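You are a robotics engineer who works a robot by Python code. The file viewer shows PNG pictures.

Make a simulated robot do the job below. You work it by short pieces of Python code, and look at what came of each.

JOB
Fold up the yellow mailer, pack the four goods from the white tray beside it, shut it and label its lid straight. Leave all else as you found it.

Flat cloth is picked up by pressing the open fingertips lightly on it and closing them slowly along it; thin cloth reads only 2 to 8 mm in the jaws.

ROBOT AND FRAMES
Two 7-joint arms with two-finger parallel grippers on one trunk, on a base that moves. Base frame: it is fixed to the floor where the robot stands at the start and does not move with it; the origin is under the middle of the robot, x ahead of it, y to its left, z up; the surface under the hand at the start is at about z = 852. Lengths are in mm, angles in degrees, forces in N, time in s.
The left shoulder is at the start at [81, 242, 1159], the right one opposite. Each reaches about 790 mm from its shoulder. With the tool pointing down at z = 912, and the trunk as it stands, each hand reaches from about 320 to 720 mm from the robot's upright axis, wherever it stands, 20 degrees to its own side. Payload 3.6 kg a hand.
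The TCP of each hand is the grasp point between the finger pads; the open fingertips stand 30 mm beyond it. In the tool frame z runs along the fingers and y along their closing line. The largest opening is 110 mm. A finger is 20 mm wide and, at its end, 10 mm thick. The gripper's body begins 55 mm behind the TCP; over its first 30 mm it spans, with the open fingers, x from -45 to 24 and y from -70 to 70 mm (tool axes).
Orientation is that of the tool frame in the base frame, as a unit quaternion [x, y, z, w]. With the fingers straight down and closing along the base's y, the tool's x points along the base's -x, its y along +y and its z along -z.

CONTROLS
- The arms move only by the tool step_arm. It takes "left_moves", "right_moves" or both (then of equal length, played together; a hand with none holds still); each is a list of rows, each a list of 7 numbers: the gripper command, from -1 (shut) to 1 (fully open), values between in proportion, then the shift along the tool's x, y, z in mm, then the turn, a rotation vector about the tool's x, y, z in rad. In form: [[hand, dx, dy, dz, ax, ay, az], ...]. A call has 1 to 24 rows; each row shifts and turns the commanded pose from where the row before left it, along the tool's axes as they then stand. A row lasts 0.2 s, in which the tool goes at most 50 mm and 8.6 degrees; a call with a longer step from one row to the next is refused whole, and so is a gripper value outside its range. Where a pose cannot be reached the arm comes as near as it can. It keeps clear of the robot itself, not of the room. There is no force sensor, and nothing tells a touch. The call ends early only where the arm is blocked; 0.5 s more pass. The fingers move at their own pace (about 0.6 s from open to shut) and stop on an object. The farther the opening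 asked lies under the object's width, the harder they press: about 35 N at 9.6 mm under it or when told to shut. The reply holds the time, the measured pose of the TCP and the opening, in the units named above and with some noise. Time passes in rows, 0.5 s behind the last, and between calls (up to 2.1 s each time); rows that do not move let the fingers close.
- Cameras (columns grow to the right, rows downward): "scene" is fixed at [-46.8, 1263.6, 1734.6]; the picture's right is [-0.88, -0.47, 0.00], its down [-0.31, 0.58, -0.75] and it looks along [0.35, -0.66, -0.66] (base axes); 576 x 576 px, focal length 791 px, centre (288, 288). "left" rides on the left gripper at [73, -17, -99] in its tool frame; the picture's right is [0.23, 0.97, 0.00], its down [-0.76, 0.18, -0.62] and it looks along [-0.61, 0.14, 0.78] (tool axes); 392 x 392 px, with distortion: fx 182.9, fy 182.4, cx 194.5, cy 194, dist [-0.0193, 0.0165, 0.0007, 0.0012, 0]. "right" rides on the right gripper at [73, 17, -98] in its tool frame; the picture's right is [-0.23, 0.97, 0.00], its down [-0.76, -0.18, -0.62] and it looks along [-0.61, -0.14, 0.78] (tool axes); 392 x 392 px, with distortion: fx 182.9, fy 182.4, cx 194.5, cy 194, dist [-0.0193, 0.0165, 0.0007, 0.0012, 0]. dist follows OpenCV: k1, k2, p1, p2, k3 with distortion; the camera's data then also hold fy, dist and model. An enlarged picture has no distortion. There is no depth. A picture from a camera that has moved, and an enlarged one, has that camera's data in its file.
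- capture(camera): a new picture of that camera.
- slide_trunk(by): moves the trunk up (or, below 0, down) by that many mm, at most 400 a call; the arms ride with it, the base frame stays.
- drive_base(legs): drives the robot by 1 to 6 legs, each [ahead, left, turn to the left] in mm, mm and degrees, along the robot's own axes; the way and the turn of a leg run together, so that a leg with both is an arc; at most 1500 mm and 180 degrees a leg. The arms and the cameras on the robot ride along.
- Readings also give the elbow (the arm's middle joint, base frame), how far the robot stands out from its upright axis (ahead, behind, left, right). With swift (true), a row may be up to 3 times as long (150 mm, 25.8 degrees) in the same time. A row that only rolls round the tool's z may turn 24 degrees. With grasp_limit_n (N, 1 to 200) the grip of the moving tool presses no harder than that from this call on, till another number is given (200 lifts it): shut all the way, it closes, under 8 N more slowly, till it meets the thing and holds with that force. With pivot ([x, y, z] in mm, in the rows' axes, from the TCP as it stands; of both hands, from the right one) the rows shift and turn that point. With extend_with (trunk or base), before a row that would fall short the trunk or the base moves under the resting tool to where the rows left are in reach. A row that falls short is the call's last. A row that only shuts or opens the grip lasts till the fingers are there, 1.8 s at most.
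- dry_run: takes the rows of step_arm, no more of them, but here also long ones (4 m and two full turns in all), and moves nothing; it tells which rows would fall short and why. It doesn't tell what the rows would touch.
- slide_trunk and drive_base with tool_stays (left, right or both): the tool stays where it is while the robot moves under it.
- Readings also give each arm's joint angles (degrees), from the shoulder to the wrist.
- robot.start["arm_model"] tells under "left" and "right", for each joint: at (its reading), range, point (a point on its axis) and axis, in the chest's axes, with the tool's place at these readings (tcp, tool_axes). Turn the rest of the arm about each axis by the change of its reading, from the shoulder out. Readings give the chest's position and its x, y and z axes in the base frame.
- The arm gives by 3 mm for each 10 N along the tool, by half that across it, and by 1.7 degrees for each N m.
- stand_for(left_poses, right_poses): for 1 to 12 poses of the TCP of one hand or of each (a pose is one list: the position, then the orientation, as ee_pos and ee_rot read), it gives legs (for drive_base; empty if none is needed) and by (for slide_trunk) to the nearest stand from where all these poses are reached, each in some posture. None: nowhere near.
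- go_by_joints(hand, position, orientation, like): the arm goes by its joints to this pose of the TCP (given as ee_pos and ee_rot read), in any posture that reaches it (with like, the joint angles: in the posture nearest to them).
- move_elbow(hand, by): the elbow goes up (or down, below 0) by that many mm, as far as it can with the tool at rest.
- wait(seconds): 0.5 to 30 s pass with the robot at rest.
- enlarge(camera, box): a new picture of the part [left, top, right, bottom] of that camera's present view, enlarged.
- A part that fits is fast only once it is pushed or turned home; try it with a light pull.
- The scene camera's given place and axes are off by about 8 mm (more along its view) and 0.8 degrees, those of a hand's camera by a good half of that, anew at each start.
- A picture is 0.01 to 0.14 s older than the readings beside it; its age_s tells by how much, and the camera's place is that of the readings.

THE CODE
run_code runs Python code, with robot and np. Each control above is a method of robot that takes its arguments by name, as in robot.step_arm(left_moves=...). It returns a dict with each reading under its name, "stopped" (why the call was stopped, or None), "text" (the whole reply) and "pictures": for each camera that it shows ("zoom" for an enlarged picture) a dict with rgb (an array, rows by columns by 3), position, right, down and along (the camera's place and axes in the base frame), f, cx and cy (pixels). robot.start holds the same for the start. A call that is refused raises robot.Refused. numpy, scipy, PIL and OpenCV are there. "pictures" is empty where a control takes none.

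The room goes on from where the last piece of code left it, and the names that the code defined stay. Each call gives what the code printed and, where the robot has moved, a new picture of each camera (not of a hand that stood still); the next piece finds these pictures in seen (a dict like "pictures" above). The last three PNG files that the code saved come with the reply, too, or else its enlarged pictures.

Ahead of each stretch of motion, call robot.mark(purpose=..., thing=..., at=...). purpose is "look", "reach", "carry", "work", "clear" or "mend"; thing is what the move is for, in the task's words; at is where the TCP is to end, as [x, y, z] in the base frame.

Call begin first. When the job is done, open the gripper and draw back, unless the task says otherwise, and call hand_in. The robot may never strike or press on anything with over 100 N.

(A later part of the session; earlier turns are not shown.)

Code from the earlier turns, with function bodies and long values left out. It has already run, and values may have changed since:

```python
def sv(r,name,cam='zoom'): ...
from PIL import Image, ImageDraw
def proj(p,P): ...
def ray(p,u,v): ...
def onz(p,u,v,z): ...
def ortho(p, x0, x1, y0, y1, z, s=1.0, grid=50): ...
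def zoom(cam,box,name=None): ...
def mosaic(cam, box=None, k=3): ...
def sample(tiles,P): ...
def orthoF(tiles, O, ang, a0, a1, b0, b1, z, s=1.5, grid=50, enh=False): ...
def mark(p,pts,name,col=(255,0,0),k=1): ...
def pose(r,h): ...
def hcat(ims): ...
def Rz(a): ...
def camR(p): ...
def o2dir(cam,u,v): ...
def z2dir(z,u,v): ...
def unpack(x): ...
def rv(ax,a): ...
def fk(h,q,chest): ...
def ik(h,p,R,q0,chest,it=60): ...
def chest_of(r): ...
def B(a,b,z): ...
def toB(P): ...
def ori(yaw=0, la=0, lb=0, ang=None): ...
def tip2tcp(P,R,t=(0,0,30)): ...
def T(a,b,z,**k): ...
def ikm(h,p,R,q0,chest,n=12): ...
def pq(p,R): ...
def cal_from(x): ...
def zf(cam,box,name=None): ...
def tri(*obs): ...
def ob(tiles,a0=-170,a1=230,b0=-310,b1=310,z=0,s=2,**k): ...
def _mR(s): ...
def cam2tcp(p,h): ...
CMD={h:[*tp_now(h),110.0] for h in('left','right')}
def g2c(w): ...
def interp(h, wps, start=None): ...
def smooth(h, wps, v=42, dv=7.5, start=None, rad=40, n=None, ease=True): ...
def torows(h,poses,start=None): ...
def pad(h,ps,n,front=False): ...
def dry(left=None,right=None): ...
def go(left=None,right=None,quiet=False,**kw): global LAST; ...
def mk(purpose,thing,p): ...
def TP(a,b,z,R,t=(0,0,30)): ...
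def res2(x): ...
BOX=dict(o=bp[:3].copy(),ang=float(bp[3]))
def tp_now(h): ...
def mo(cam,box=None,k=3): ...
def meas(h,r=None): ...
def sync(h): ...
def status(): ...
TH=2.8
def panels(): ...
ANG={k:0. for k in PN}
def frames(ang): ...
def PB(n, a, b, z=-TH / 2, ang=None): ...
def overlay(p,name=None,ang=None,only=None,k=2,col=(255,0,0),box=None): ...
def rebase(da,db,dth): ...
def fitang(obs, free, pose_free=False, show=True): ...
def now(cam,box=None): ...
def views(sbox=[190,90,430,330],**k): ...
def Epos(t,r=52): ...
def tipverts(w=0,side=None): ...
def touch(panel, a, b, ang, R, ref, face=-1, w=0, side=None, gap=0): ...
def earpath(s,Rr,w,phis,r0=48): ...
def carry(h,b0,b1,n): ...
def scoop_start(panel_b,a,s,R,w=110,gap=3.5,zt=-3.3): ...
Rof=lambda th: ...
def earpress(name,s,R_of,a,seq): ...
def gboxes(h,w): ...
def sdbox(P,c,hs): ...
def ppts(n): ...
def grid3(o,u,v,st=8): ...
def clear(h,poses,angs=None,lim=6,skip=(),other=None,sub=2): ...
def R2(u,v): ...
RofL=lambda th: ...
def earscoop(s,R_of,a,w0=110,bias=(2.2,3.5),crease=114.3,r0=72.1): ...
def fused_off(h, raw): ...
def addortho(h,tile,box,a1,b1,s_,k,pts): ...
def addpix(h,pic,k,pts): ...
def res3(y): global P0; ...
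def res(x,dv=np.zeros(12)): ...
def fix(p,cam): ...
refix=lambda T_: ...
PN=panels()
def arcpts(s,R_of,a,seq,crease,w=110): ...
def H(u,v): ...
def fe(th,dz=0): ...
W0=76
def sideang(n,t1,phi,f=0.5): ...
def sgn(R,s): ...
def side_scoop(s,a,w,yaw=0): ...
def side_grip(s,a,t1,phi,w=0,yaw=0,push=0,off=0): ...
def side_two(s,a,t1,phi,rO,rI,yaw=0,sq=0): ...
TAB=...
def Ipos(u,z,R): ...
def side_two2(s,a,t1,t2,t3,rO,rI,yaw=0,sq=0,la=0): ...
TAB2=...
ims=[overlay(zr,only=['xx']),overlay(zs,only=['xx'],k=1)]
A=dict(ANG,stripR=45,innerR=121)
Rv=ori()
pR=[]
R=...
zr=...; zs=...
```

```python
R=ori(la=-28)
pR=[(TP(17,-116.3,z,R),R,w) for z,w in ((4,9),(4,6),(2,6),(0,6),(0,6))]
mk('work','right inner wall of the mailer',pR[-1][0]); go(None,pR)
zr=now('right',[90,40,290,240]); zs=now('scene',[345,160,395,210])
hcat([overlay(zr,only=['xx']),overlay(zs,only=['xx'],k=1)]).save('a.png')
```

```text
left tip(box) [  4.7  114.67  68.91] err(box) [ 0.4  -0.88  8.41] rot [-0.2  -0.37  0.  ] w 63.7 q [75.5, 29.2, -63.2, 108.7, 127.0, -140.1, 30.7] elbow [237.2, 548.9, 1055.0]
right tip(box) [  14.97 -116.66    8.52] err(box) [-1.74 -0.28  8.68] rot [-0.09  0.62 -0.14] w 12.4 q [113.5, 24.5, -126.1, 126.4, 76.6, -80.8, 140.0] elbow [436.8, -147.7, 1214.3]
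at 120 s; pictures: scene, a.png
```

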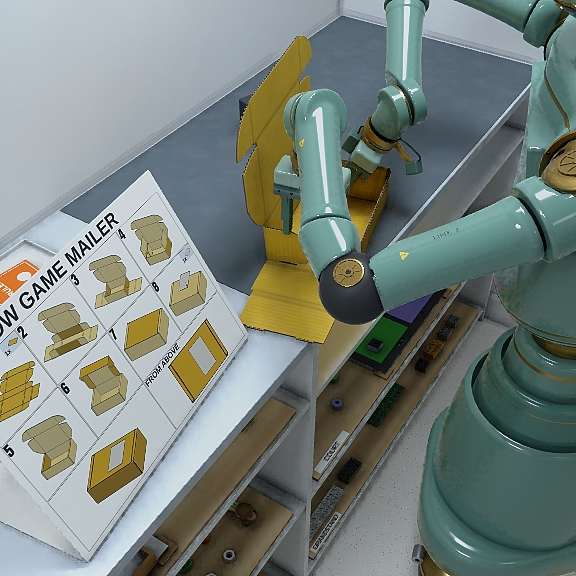

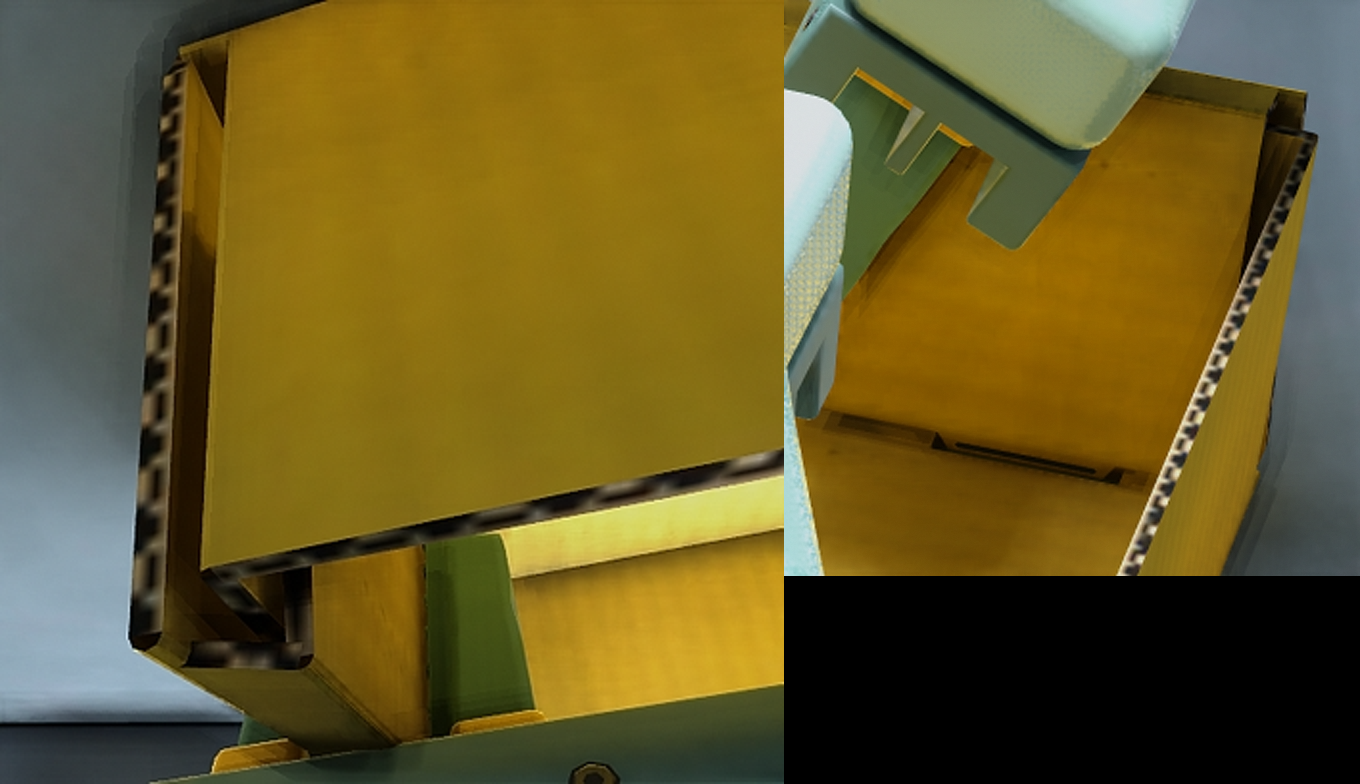

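```python
def overlay2(p,only,ang=None,k=2):
    # both faces of the panels
    Fm=frames(ANG if ang is None else ang); im=Image.fromarray(p['rgb']); im=im.resize((im.width*k,im.height*k),Image.BICUBIC); d=ImageDraw.Draw(im)
    for n,(par,hp,od,poly) in PN.items():
        if not any(n.startswith(o) for o in only): continue
        polys=[poly]+([[(sa*24.6,sb*109.3),(sa*56.3,sb*109.3),(sa*56.3,sb*114.1),(sa*24.6,sb*114.1)] for sa in(1,-1) for sb in(1,-1)] if n=='base' else [])
        for pg in polys:
            for zz,col in((0,(255,0,0)),(-TH,(0,255,255))):
                if n=='base' and zz: continue
                V_=np.array([[a,b,zz] for a,b in pg+pg[:1]],float); V_=np.vstack([np.linspace(u,v,8) for u,v in zip(V_,V_[1:])])
                uv=proj(p,BOX['o']+(V_@Fm[n][0].T+Fm[n][1])@Rz(BOX['ang']).T)*k
                for u,v in zip(uv,uv[1:]):
                    if max(abs(u).max(),abs(v).max())<5000: d.line([tuple(u),tuple(v)],fill=col)
    return im
zs2=now('scene',[360,190,386,216])
hcat([overlay2(zr,['outerR','stripR','innerR','front','fearR']),overlay2(zs2,['innerR','base'],k=1),overlay2(zs2,['xx'],k=1)]).save('a.png')
```

```text
at 120 s; pictures: a.png
```

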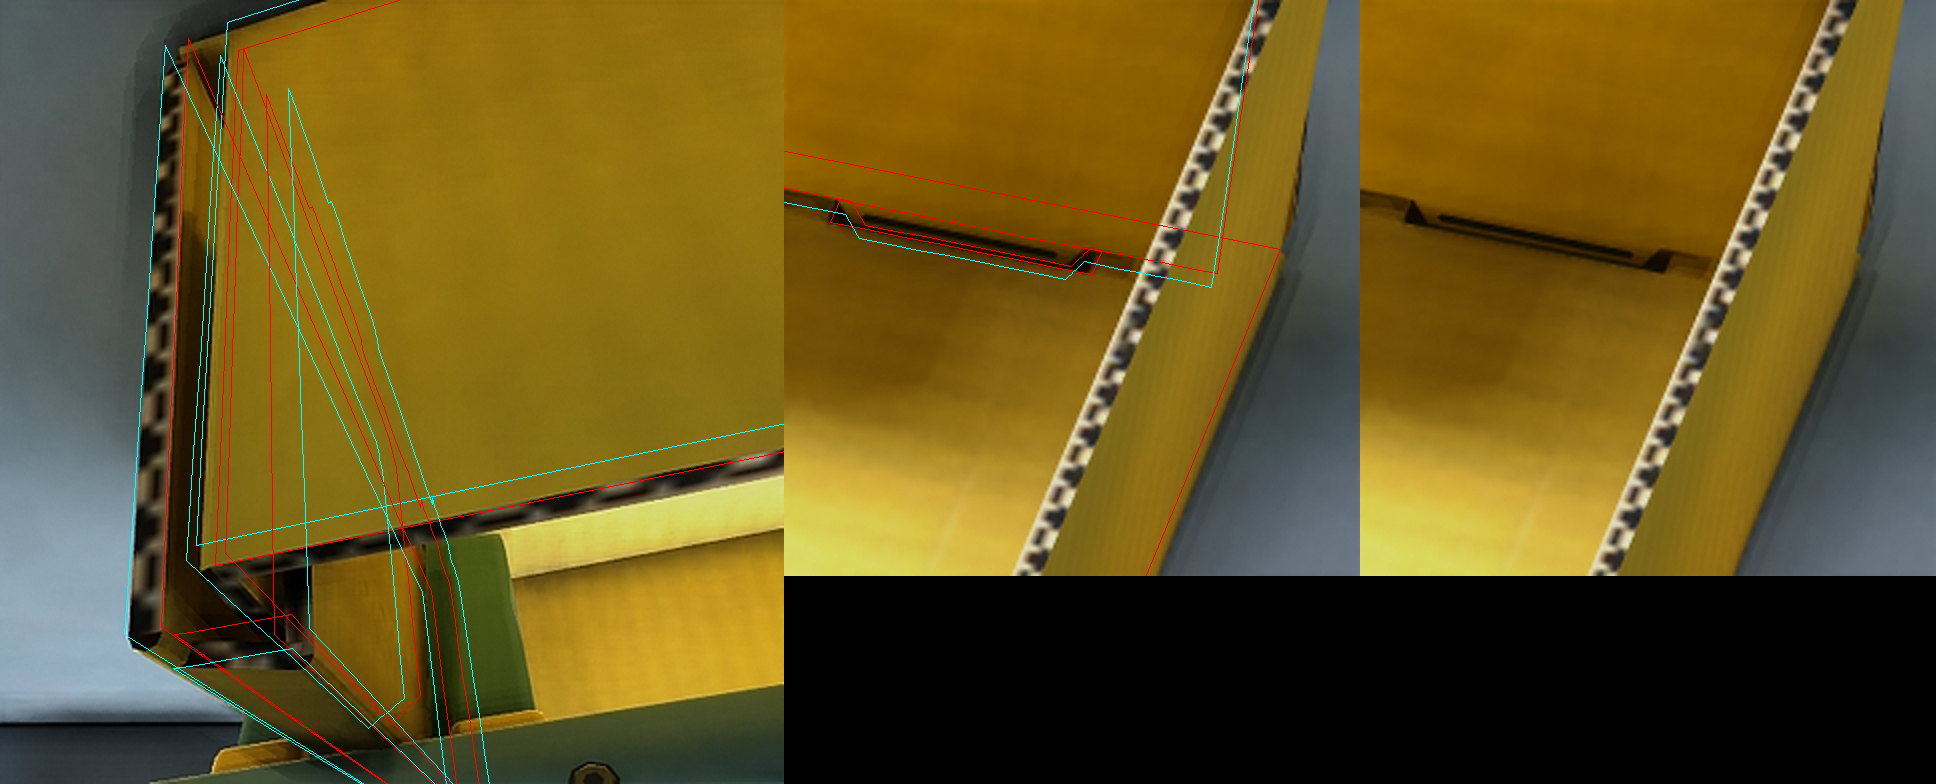

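```python
R=ori(la=-28)
pR=[(TP(17,-116.5,z,R),R,w) for z,w in ((-3,9.5),(-6,9.5),(-6,9.5))]
mk('work','top of the right inner wall',pR[-1][0]); go(None,pR)
zr=now('right',[90,40,290,240]); zs2=now('scene',[360,190,386,216])
hcat([overlay2(zr,['stripR']),overlay2(zs2,['xx'],k=1)]).save('a.png')
```

```text
left tip(box) [  4.68 115.19  68.76] err(box) [ 0.36 -0.37  8.26] rot [-0.18 -0.41  0.06] w 63.4 q [75.5, 29.2, -63.2, 108.6, 126.9, -140.1, 30.6] elbow [237.2, 548.9, 1055.0]
right tip(box) [  14.92 -116.46    6.79] err(box) [-1.7   0.24 12.99] rot [-0.29  0.82 -0.25] w 12.7 q [113.3, 24.3, -126.1, 126.0, 76.7, -80.8, 139.9] elbow [438.2, -143.6, 1212.0]
at 121 s; pictures: scene, a.png
```

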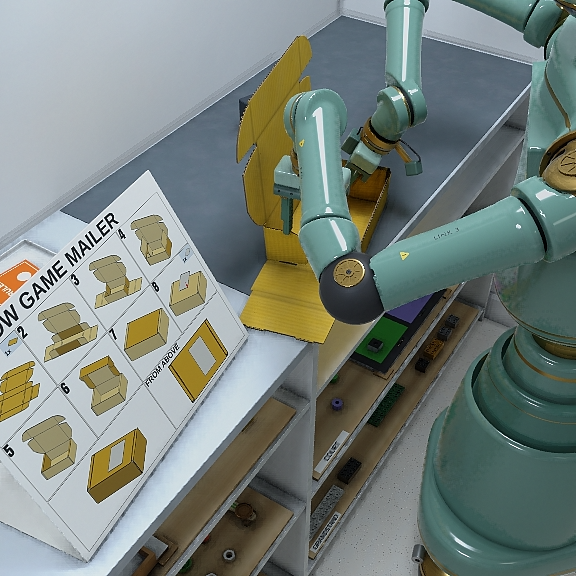

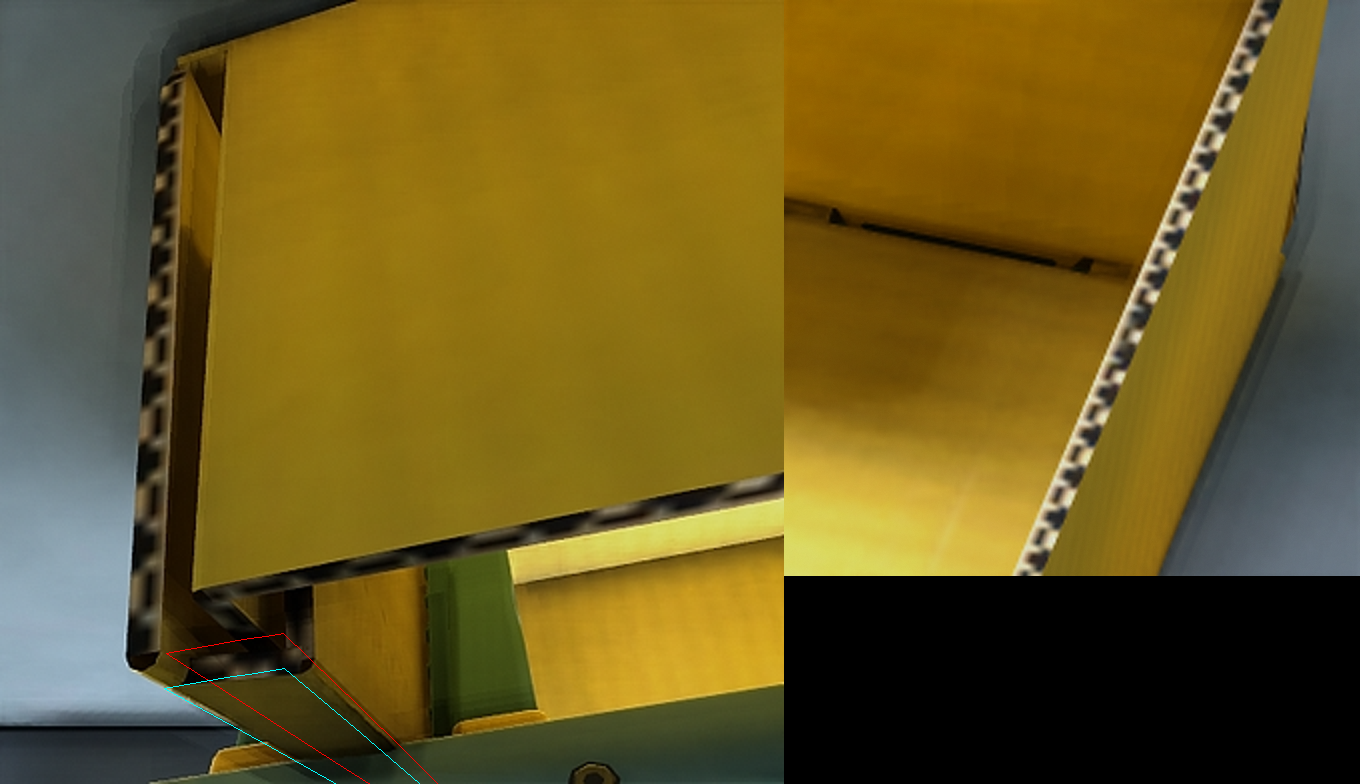

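```python
R=ori(la=-28); pR=[(TP(17,-116.5,-3,R),R,7),(TP(17,-116.5,-1,R),R,7)]
RsL=ori(lb=4.5); psL,_=scoop_start(275.5,0,1,RsL,w=W0,gap=5,zt=3)
p,R,w=CMD['left']
pL=[(p,R,w)]*1+[(p+[0,0,9],R,w),(p+[0,0,20],R,w)]
pL+=smooth('left',[(TP(-8,160,95,ori(yaw=-70)),ori(yaw=-70),W0),(psL+[0,0,45],ori(yaw=-8,lb=4),W0),(psL,RsL,W0)],start=pL[-1],rad=25,dv=8.2)
ANG.update(front=85,back=85,lid=-3)
clear('left',pL[3:],other=pR[-1:])
if dry(pL,pR):
    mk('reach','left side wall of the mailer',pL[-1][0]); go(pL,pR)
    V={'l':now('left'),'r':now('right'),'s':now('scene',[200,110,420,330])}; hcat([overlay(V['l']),overlay(V['r'],only=['front','stripR'])]).save('a.png'); overlay(V['s'],'c.png')
    TLx=mo('left',[0,40,392,260]); ob(TLx,-80,90,100,310,s=5,grid=10).save('b.png')
```

```text
left close: {('innerL', 'tip+'): (5.6, 12), ('table', 'tip+'): (5.5, 12)}
dry 16 every row is in reach
left tip(box) [ -0.65 242.72   6.58] err(box) [-0.6 -0.   0.1] rot [ 0.2   0.11 -0.02] w 76.4 q [71.5, 53.3, -68.1, 110.1, 112.9, -111.0, 85.3] elbow [138.0, 632.2, 1068.4]
right tip(box) [  13.95 -115.65    5.64] err(box) [-2.65  0.84  6.84] rot [-0.09  0.86  0.24] w 12.7 q [113.6, 24.7, -125.9, 126.7, 76.6, -80.6, 139.6] elbow [437.3, -146.7, 1211.2]
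at 125 s; pictures: scene, left, a.png, c.png, b.png
```

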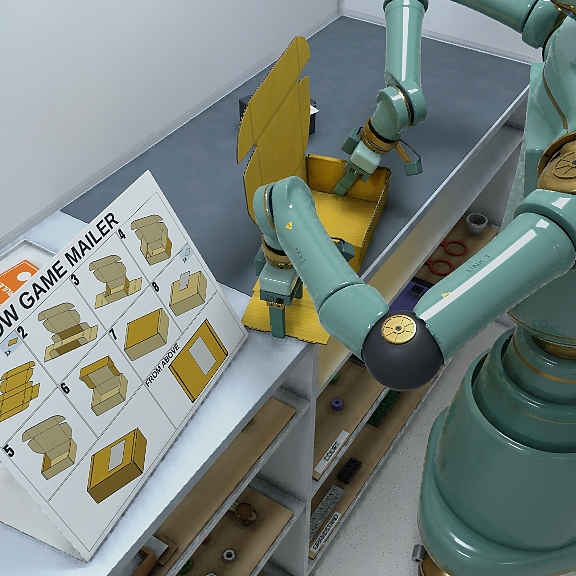

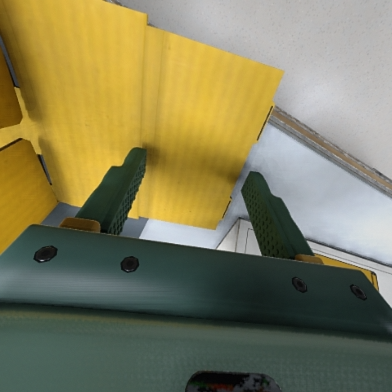

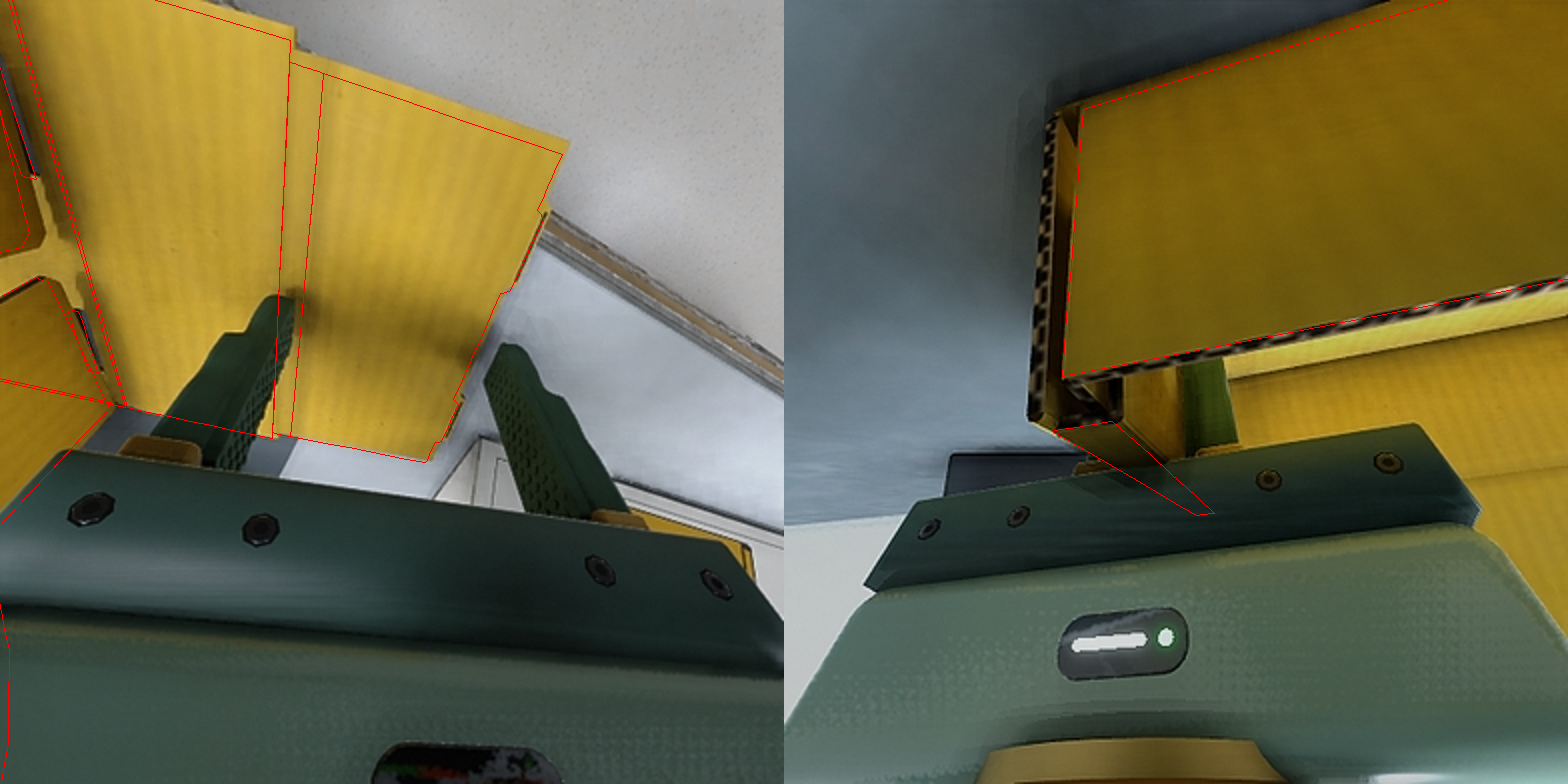

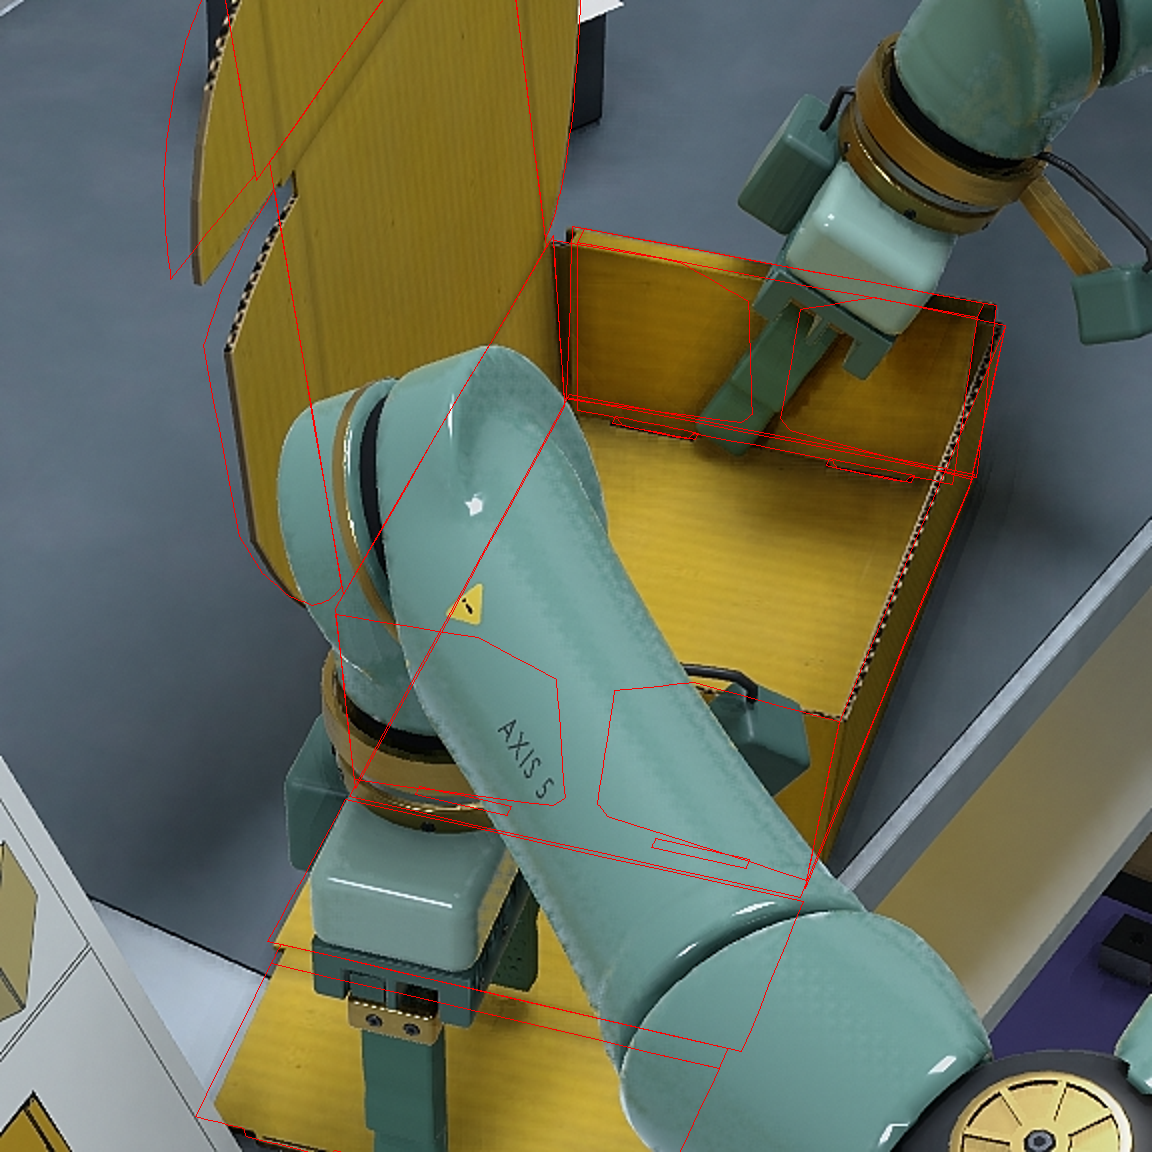

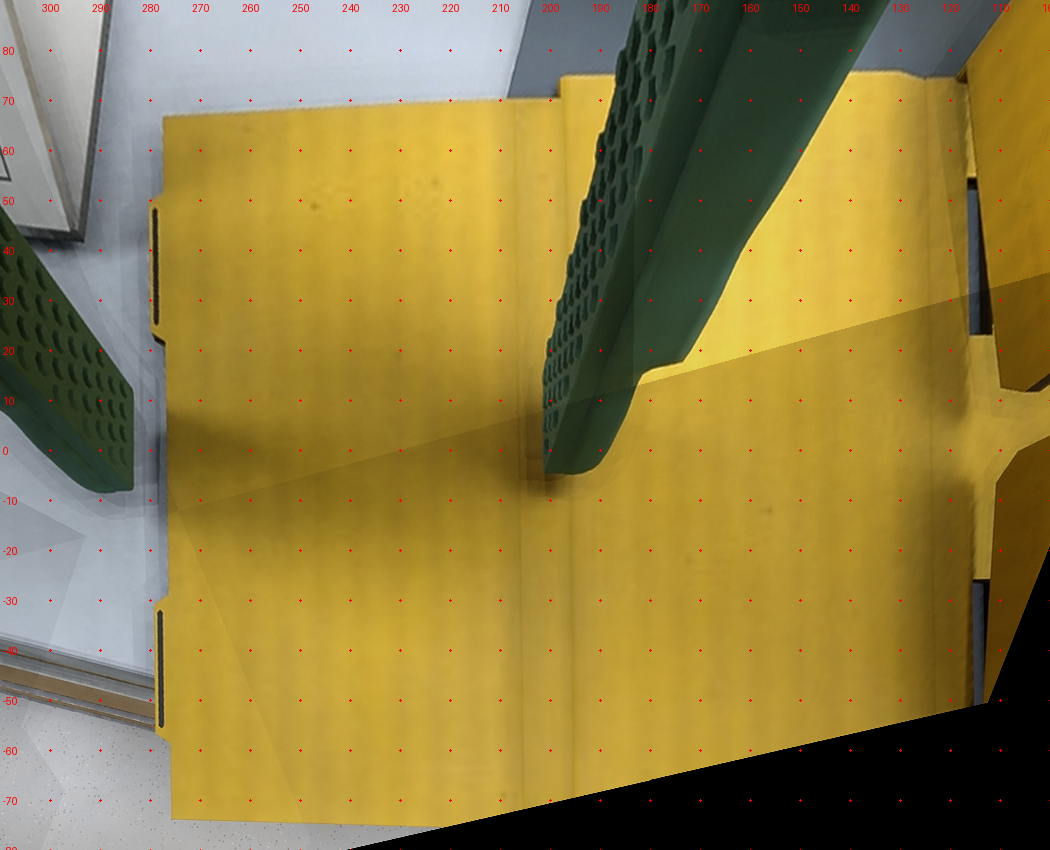

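```python
rebase(0,1.2,0.68); sync('left'); ANG.update(lid=0,back=85.5,front=85.5,fearL=92,bearL=92)
A0=0; RsL=ori(lb=5.5)
def sc_pose(s,phi,bias,ext,lean,w,f=0.6,t1=0):
    n='L' if s>0 else 'R'; A=dict(ANG,**sideang(n,t1,phi,f)); R=ori(lb=s*lean)
    return (TP(*PB('inner'+n,A0,s*(275.5-bias),ang=A),R,(0,sgn(R,s)*w/2,30-ext)),R,w)
pd,_=scoop_start(275.5,A0,1,RsL,w=W0,gap=2.5,zt=-4.8)
p1=[(pd,RsL,W0)]+[sc_pose(1,ph,bi,2.8,le,W0) for ph,bi,le in ((0,1.5,5.5),(0,3.3,5.5),(0,3.3,5.5),(2,3.6,5.5),(6,3.8,5.5),(13,4,5.5),(24,4.2,6),(37,4.2,8))]
if dry(p1):
    mk('work','left side wall of the mailer',p1[-1][0]); go(p1)
    ANG.update(sideang('L',0,37,0.6)); V={'l':now('left')}; overlay(V['l'],'a.png')
```

```text
dry 9 every row is in reach
left tip(box) [  1.17 223.09  46.33] err(box) [1.16 3.6  1.34] rot [ 0.82 -0.01  0.11] w 77.5 q [76.7, 52.9, -68.0, 111.9, 119.7, -112.8, 89.8] elbow [149.9, 631.6, 1085.5]
right tip(box) [  13.05 -117.28    6.21] err(box) [-2.1   0.67  7.44] rot [-0.18  0.97  0.11] w 12.7 q [113.7, 24.7, -126.0, 126.6, 76.8, -80.7, 139.7] elbow [434.8, -144.7, 1211.2]
at 127 s; pictures: scene, left, a.png
```

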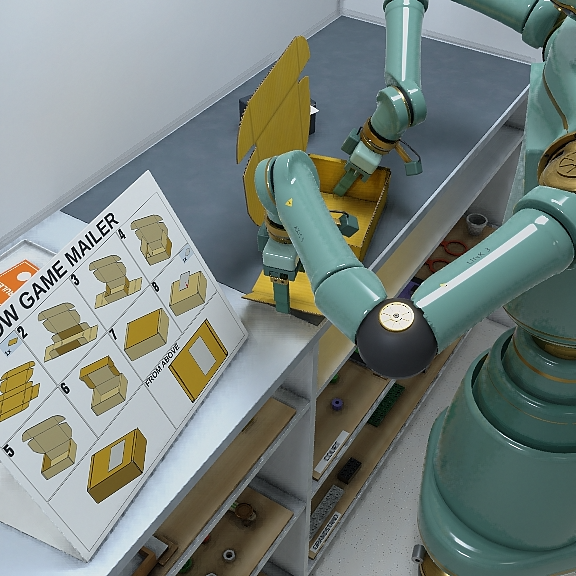

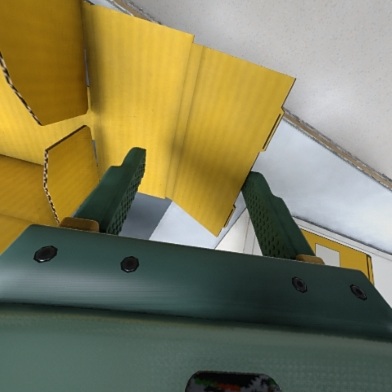

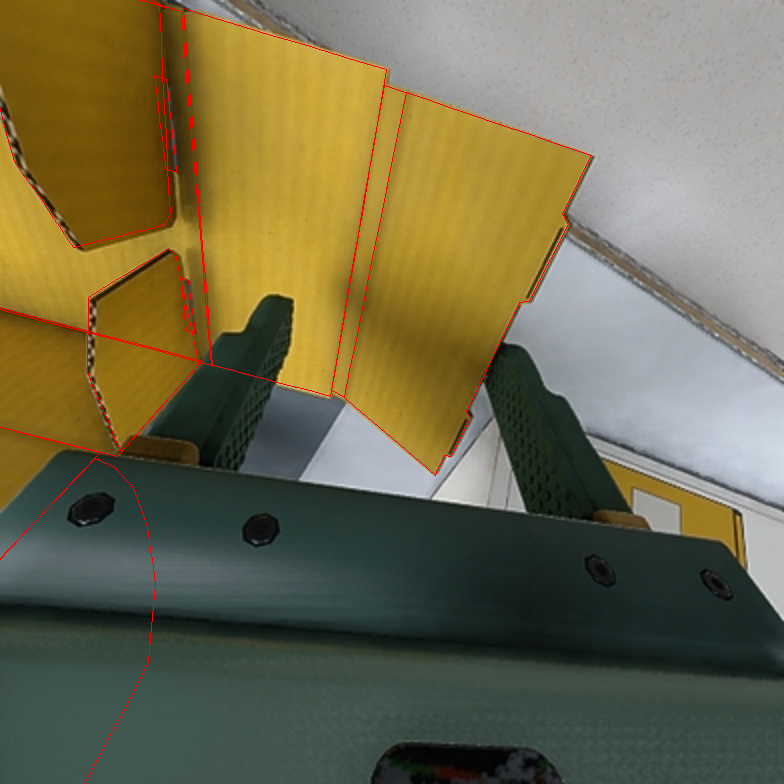

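```python
p1=[sc_pose(1,ph,bi,ex,le,W0,t1=t1) for ph,bi,ex,le,t1 in ((47,4,4,11,0),(56,3.5,7,16,0.5),(62,2.5,12,20,1.5),(64,1.5,18,23,3))]
p1+=[side_grip(1,A0,4,63,w=w,off=w/2-1.4 if w>3 else 0)[0] for w in (52,28,10,0,0)]
if dry(p1):
    mk('work','left side wall of the mailer',p1[-1][0]); go(p1)
    ANG.update(sideang('L',4,63,0.6)); V={'l':now('left',[90,20,330,260]),'s':now('scene',[230,240,340,350])}; hcat([overlay(V['l']),overlay(V['s'],k=1,only=['innerL','stripL','outerL'])]).save('a.png')
```

```text
dry 9 every row is in reach
left tip(box) [  0.63 217.62  55.2 ] err(box) [ 0.61 -3.53  0.49] rot [-0.8  -0.16 -0.28] w 1.8 q [67.0, 58.4, -56.9, 109.8, 124.1, -100.1, 73.2] elbow [108.3, 643.4, 1070.8]
right tip(box) [  13.1  -117.03    6.38] err(box) [-2.05  0.69  7.62] rot [0.3  0.99 0.16] w 12.6 q [113.6, 24.9, -125.8, 126.7, 76.4, -80.3, 139.5] elbow [437.0, -147.5, 1210.0]
at 129 s; pictures: scene, left, a.png
```

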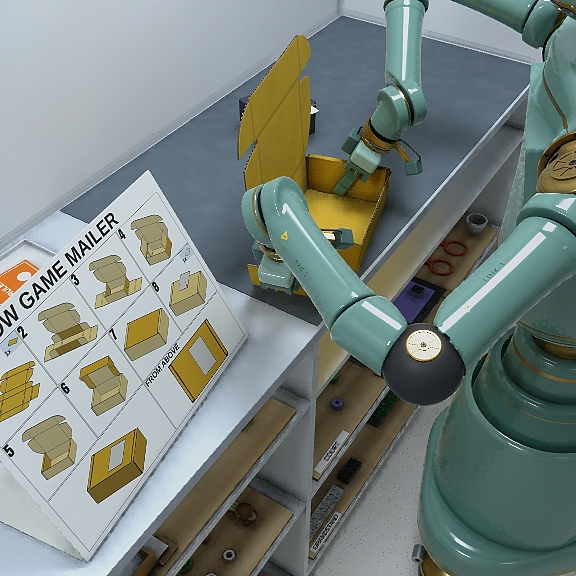

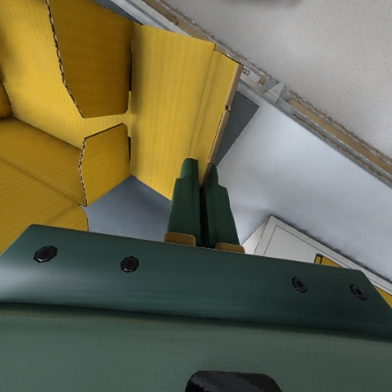

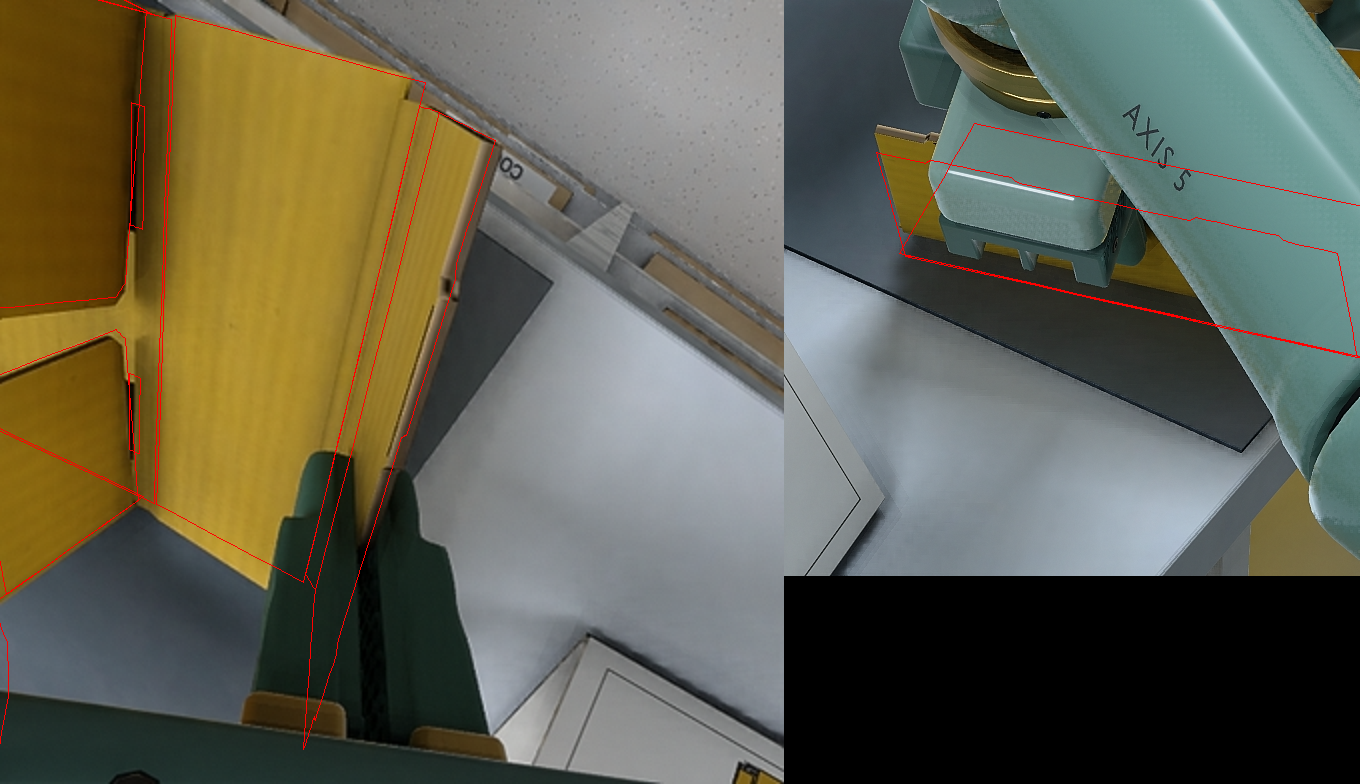

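```python
import inspect
print(TAB); print(TAB2); print(ANG); print(BOX)
status()
V=views([150,170,380,400]) if False else None
```

```text
[(47, 93, 12, 50), (55, 93, 12, 50), (63, 93, 12, 50), (71, 92, 12, 50), (79, 92, 12, 50), (86, 92, 13, 50), (90, 96, 15, 50), (90, 110, 21, 48), (90, 124, 27, 46), (90, 138, 33, 45), (90, 151, 37, 44), (90, 163, 40, 42), (90, 172, 41, 42), (90, 180, 42, 42)]
[(90, 74, 18, 15, 43), (90, 76, 30, 20, 43), (90, 78, 42, 26, 43), (90, 80, 53, 31, 43), (90, 82, 63, 36, 43), (90, 84, 71, 39, 43), (90, 86, 78, 41, 43), (90, 88, 84, 42, 43), (90, 90, 88, 43, 43)]
{'base': 0.0, 'front': 85.5, 'back': 85.5, 'lid': 0, 'flap': 0, 'fearL': 92, 'bearL': 92, 'outerL': 4, 'stripL': 37.8, 'innerL': 25.200000000000003, 'dustL': 0.0, 'cherryL': 0.0, 'fearR': np.float64(90.2842468135549), 'bearR': np.float64(91.12502049653453), 'outerR': 90, 'stripR': 90, 'innerR': 90, 'dustR': 0.0, 'cherryR': 0.0}
{'o': array([425.26, 218.09, 855.3 ]), 'ang': np.float64(11.033204938096034)}
left tip(box) [  0.63 217.62  55.2 ] err(box) [ 0.61 -3.53  0.49] rot [-0.8  -0.16 -0.28] w 1.8 q [67.0, 58.4, -56.9, 109.8, 124.1, -100.1, 73.2] elbow [108.3, 643.4, 1070.8]
right tip(box) [  13.1  -117.03    6.38] err(box) [-2.05  0.69  7.62] rot [0.3  0.99 0.16] w 12.6 q [113.6, 24.9, -125.8, 126.7, 76.4, -80.3, 139.5] elbow [437.0, -147.5, 1210.0]
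at 129 s; pictures: none, as the robot has not moved
```

```python
V=views([150,150,390,390])
```

```text
at 129 s; pictures: a.png, b.png, c.png
```

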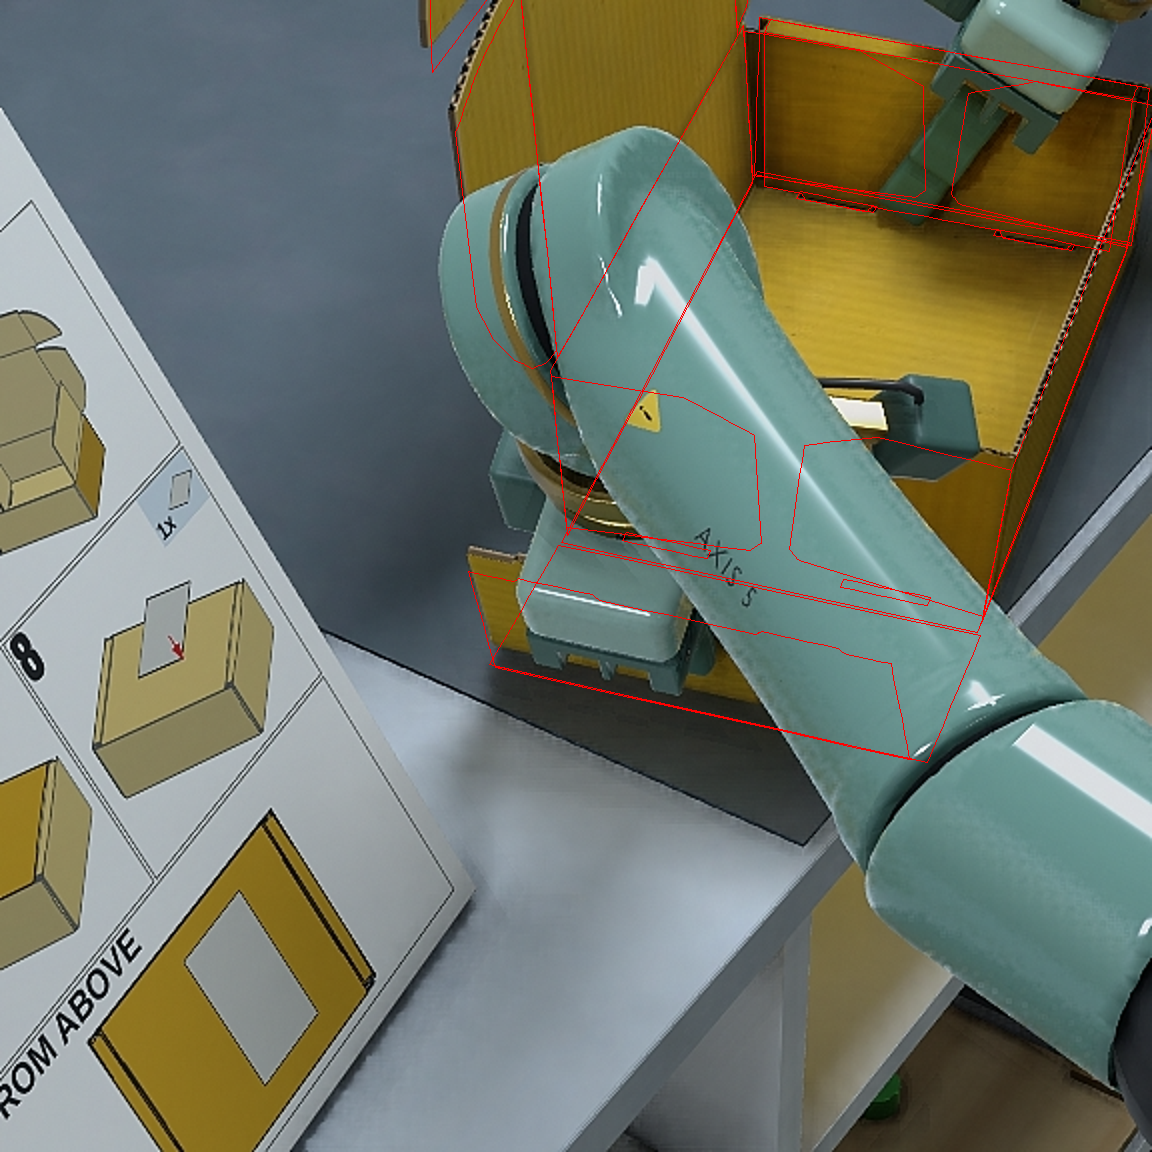

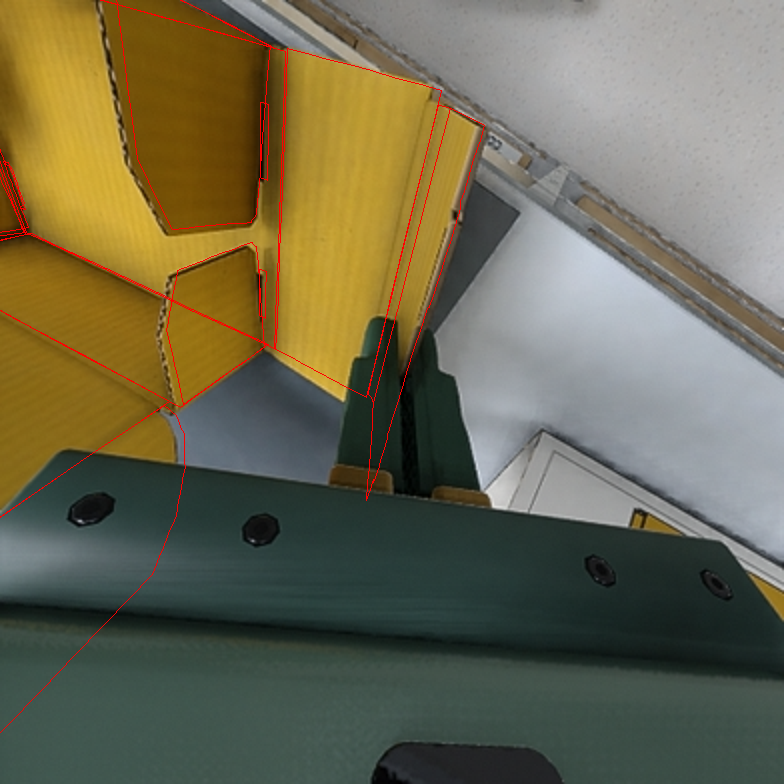

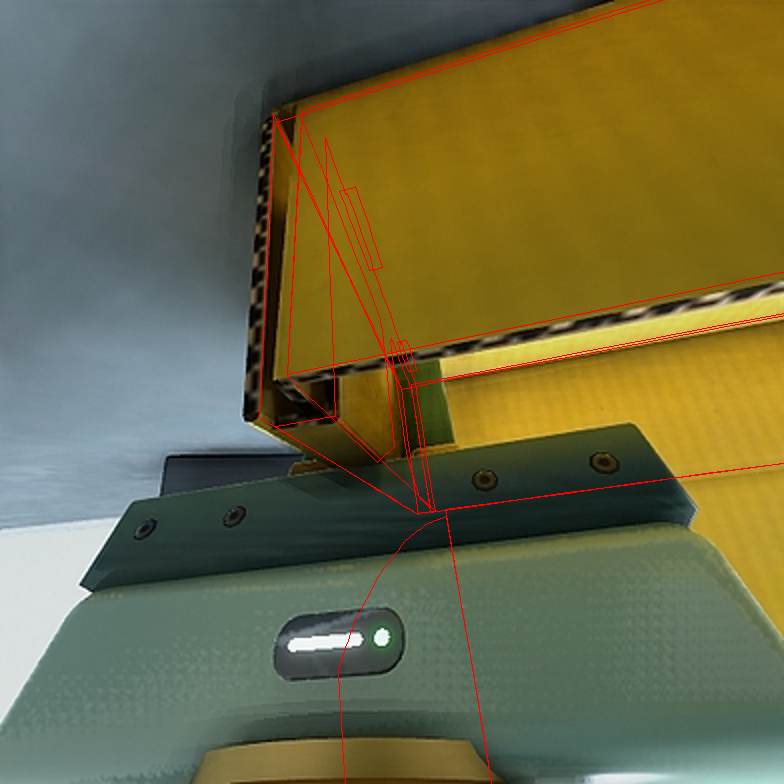

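```python
print(PN['innerL'][3],PN['outerL'][3],PN['stripL'][3])
ca=PN['innerL'][3]
top=[c for c in ca if c[0]>60 and c[1]>270]; topf=[c for c in ca if c[0]<-60 and c[1]>270]
print(top,topf)
sav=dict(ANG)
obs=[(V['s'],'innerL',top[0],*H(469.5,548)),(V['l'],'innerL',topf[0],*H(484,127)),(V['l'],'outerL',(-76.1,194.8),*H(433,87))]
fitang(obs,['outerL','stripL','innerL'])
overlay(V['s'],'a.png');overlay(V['l'],'b.png')
p,R=meas('left'); E_=PB('innerL',0,275.5); print('edge in tool',R.T@(E_-p))
```

```text
[(-72.6, 204.2), (-70.3, 275.5), (-55, 275.5), (-53, 278.5), (-28, 278.5), (-26, 275.5), (26, 275.5), (28, 278.5), (53, 278.5), (55, 275.5), (70.3, 275.5), (72.6, 204.2)] [(-77.2, 121.6), (-77.2, 194.8), (77.2, 194.8), (77.2, 121.6)] [(-72.8, 194.8), (-72.6, 204.2), (72.6, 204.2), (72.8, 194.8)]
[(70.3, 275.5)] [(-70.3, 275.5)]
{'outerL': np.float64(11.6), 'stripL': np.float64(51.1), 'innerL': np.float64(0.0)} max res 1.2 {'o': array([425.26, 218.09, 855.3 ]), 'ang': np.float64(11.033204938096034)}
edge in tool [417.41 217.01 835.17]
at 129 s; pictures: a.png, b.png
```

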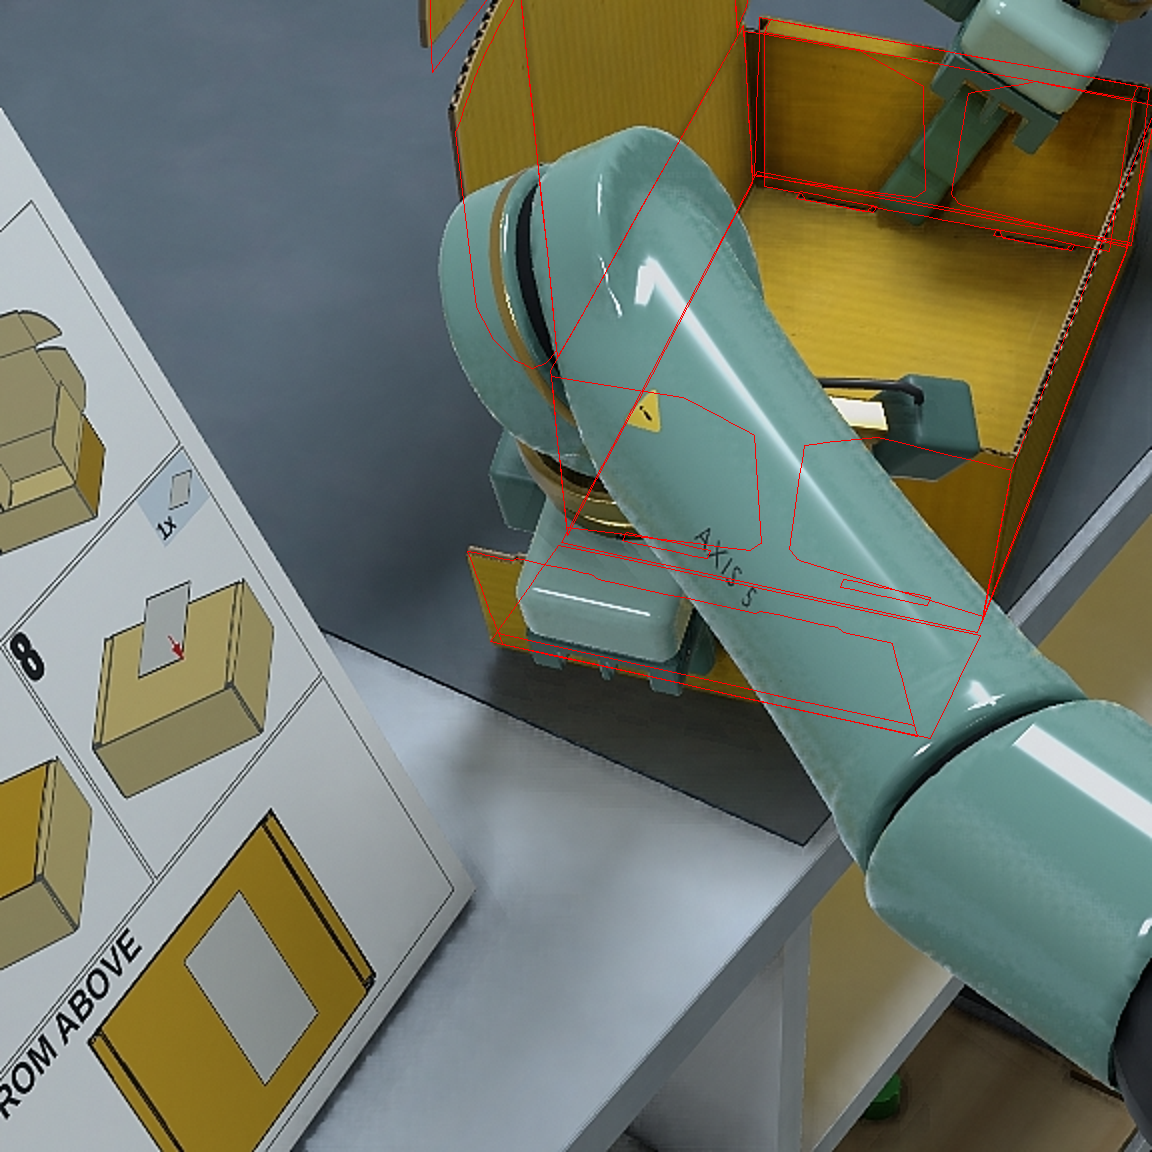

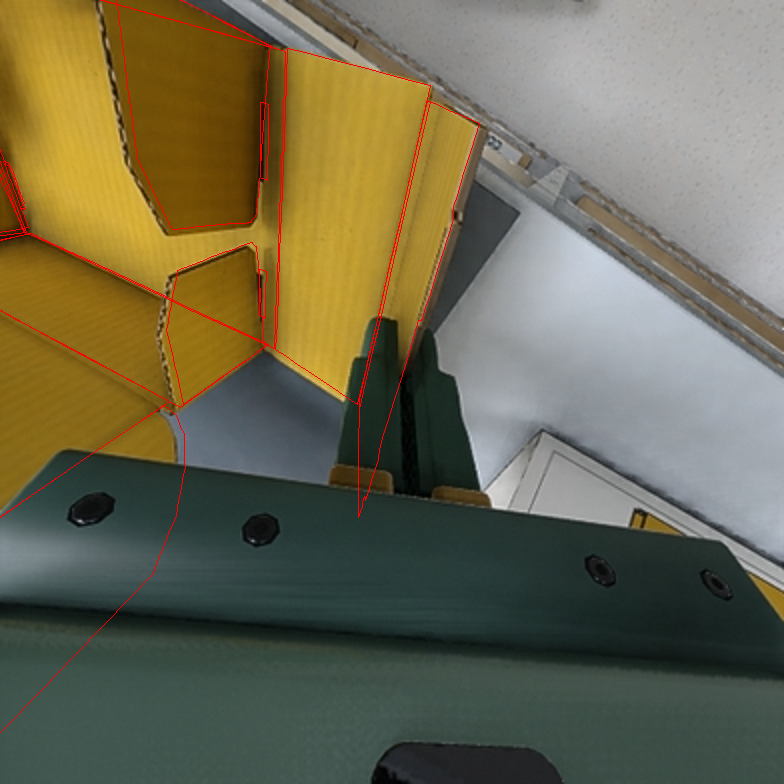

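```python
p,R=meas('left')
print('fit edge in tool',R.T@(B(*PB('innerL',0,275.5))-p))
for t1 in (9,10,11,12):
  for f in (0.5,0.6):
    A=dict(ANG,**sideang('L',t1,66-t1,f)); print(t1,f,R.T@(B(*PB('innerL',0,275.5,ang=A))-p))
ANG.update(sideang('L',11,55,0.55))
PUSH=8.5
seq=[(14,59),(23,56),(34,50),(46,43),(58,36),(70,30),(81,25),(88,22),(92,20)]
ps=[side_grip(1,A0,t,ph,push=PUSH) for t,ph in seq]
for q in ps: print(toB(q[0][0]+q[0][1]@[0,0,30]))
clear('left',[q[0] for q in ps],[q[1] for q in ps],skip=('innerL',),other=[CMD['right']])
print(dry([q[0] for q in ps],None))
```

```text
fit edge in tool [ 0.61 -0.47 -2.41]
9 0.5 [0.62 1.27 1.34]
9 0.6 [0.61 0.43 0.93]
10 0.5 [0.61 0.5  0.23]
10 0.6 [ 0.61 -0.33 -0.16]
11 0.5 [ 0.61 -0.29 -0.86]
11 0.6 [ 0.6  -1.11 -1.24]
12 0.5 [ 0.6  -1.1  -1.94]
12 0.6 [ 0.6  -1.91 -2.31]
[  0.   211.37  61.8 ]
[ -0.   202.68  74.56]
[ -0.   191.39  88.17]
[  0.   176.76 100.73]
[  0.   159.82 110.5 ]
[  0.   140.37 116.93]
[ -0.   121.23 119.5 ]
[ -0.   108.73 119.38]
[ -0.   101.81 118.78]
left close: {}
dry 9 every row is in reach
True
at 129 s; pictures: scene
```

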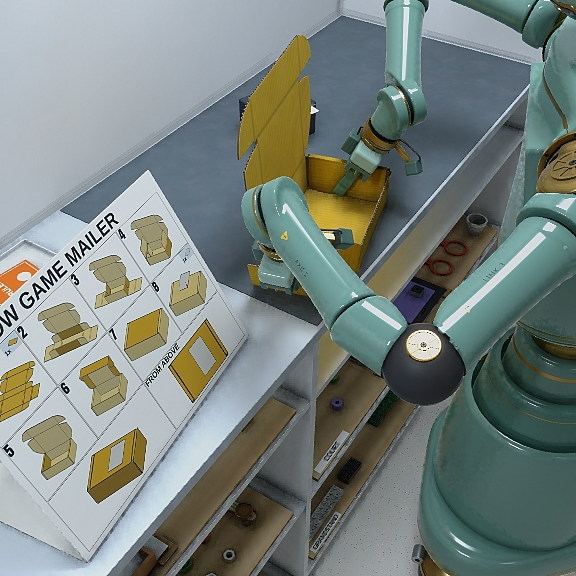

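```python
mk('work','left side wall of the mailer',ps[-1][0][0])
go(left=[q[0] for q in ps]); ANG.update(ps[-1][1])
V=views([150,110,410,370])
```

```text
left tip(box) [ -0.07 102.71 118.97] err(box) [0.17 0.83 0.16] rot [0.16 0.49 0.02] w 1.9 q [108.5, 16.9, -97.0, 100.0, 144.0, -134.7, 128.9] elbow [291.6, 491.7, 1203.6]
right tip(box) [  13.36 -116.25    6.64] err(box) [-1.85  1.66  7.84] rot [-0.03  0.84 -0.04] w 12.6 q [113.3, 24.6, -126.0, 126.4, 76.2, -80.6, 140.0] elbow [437.9, -143.8, 1211.9]
at 131 s; pictures: scene, left, a.png, b.png, c.png
```

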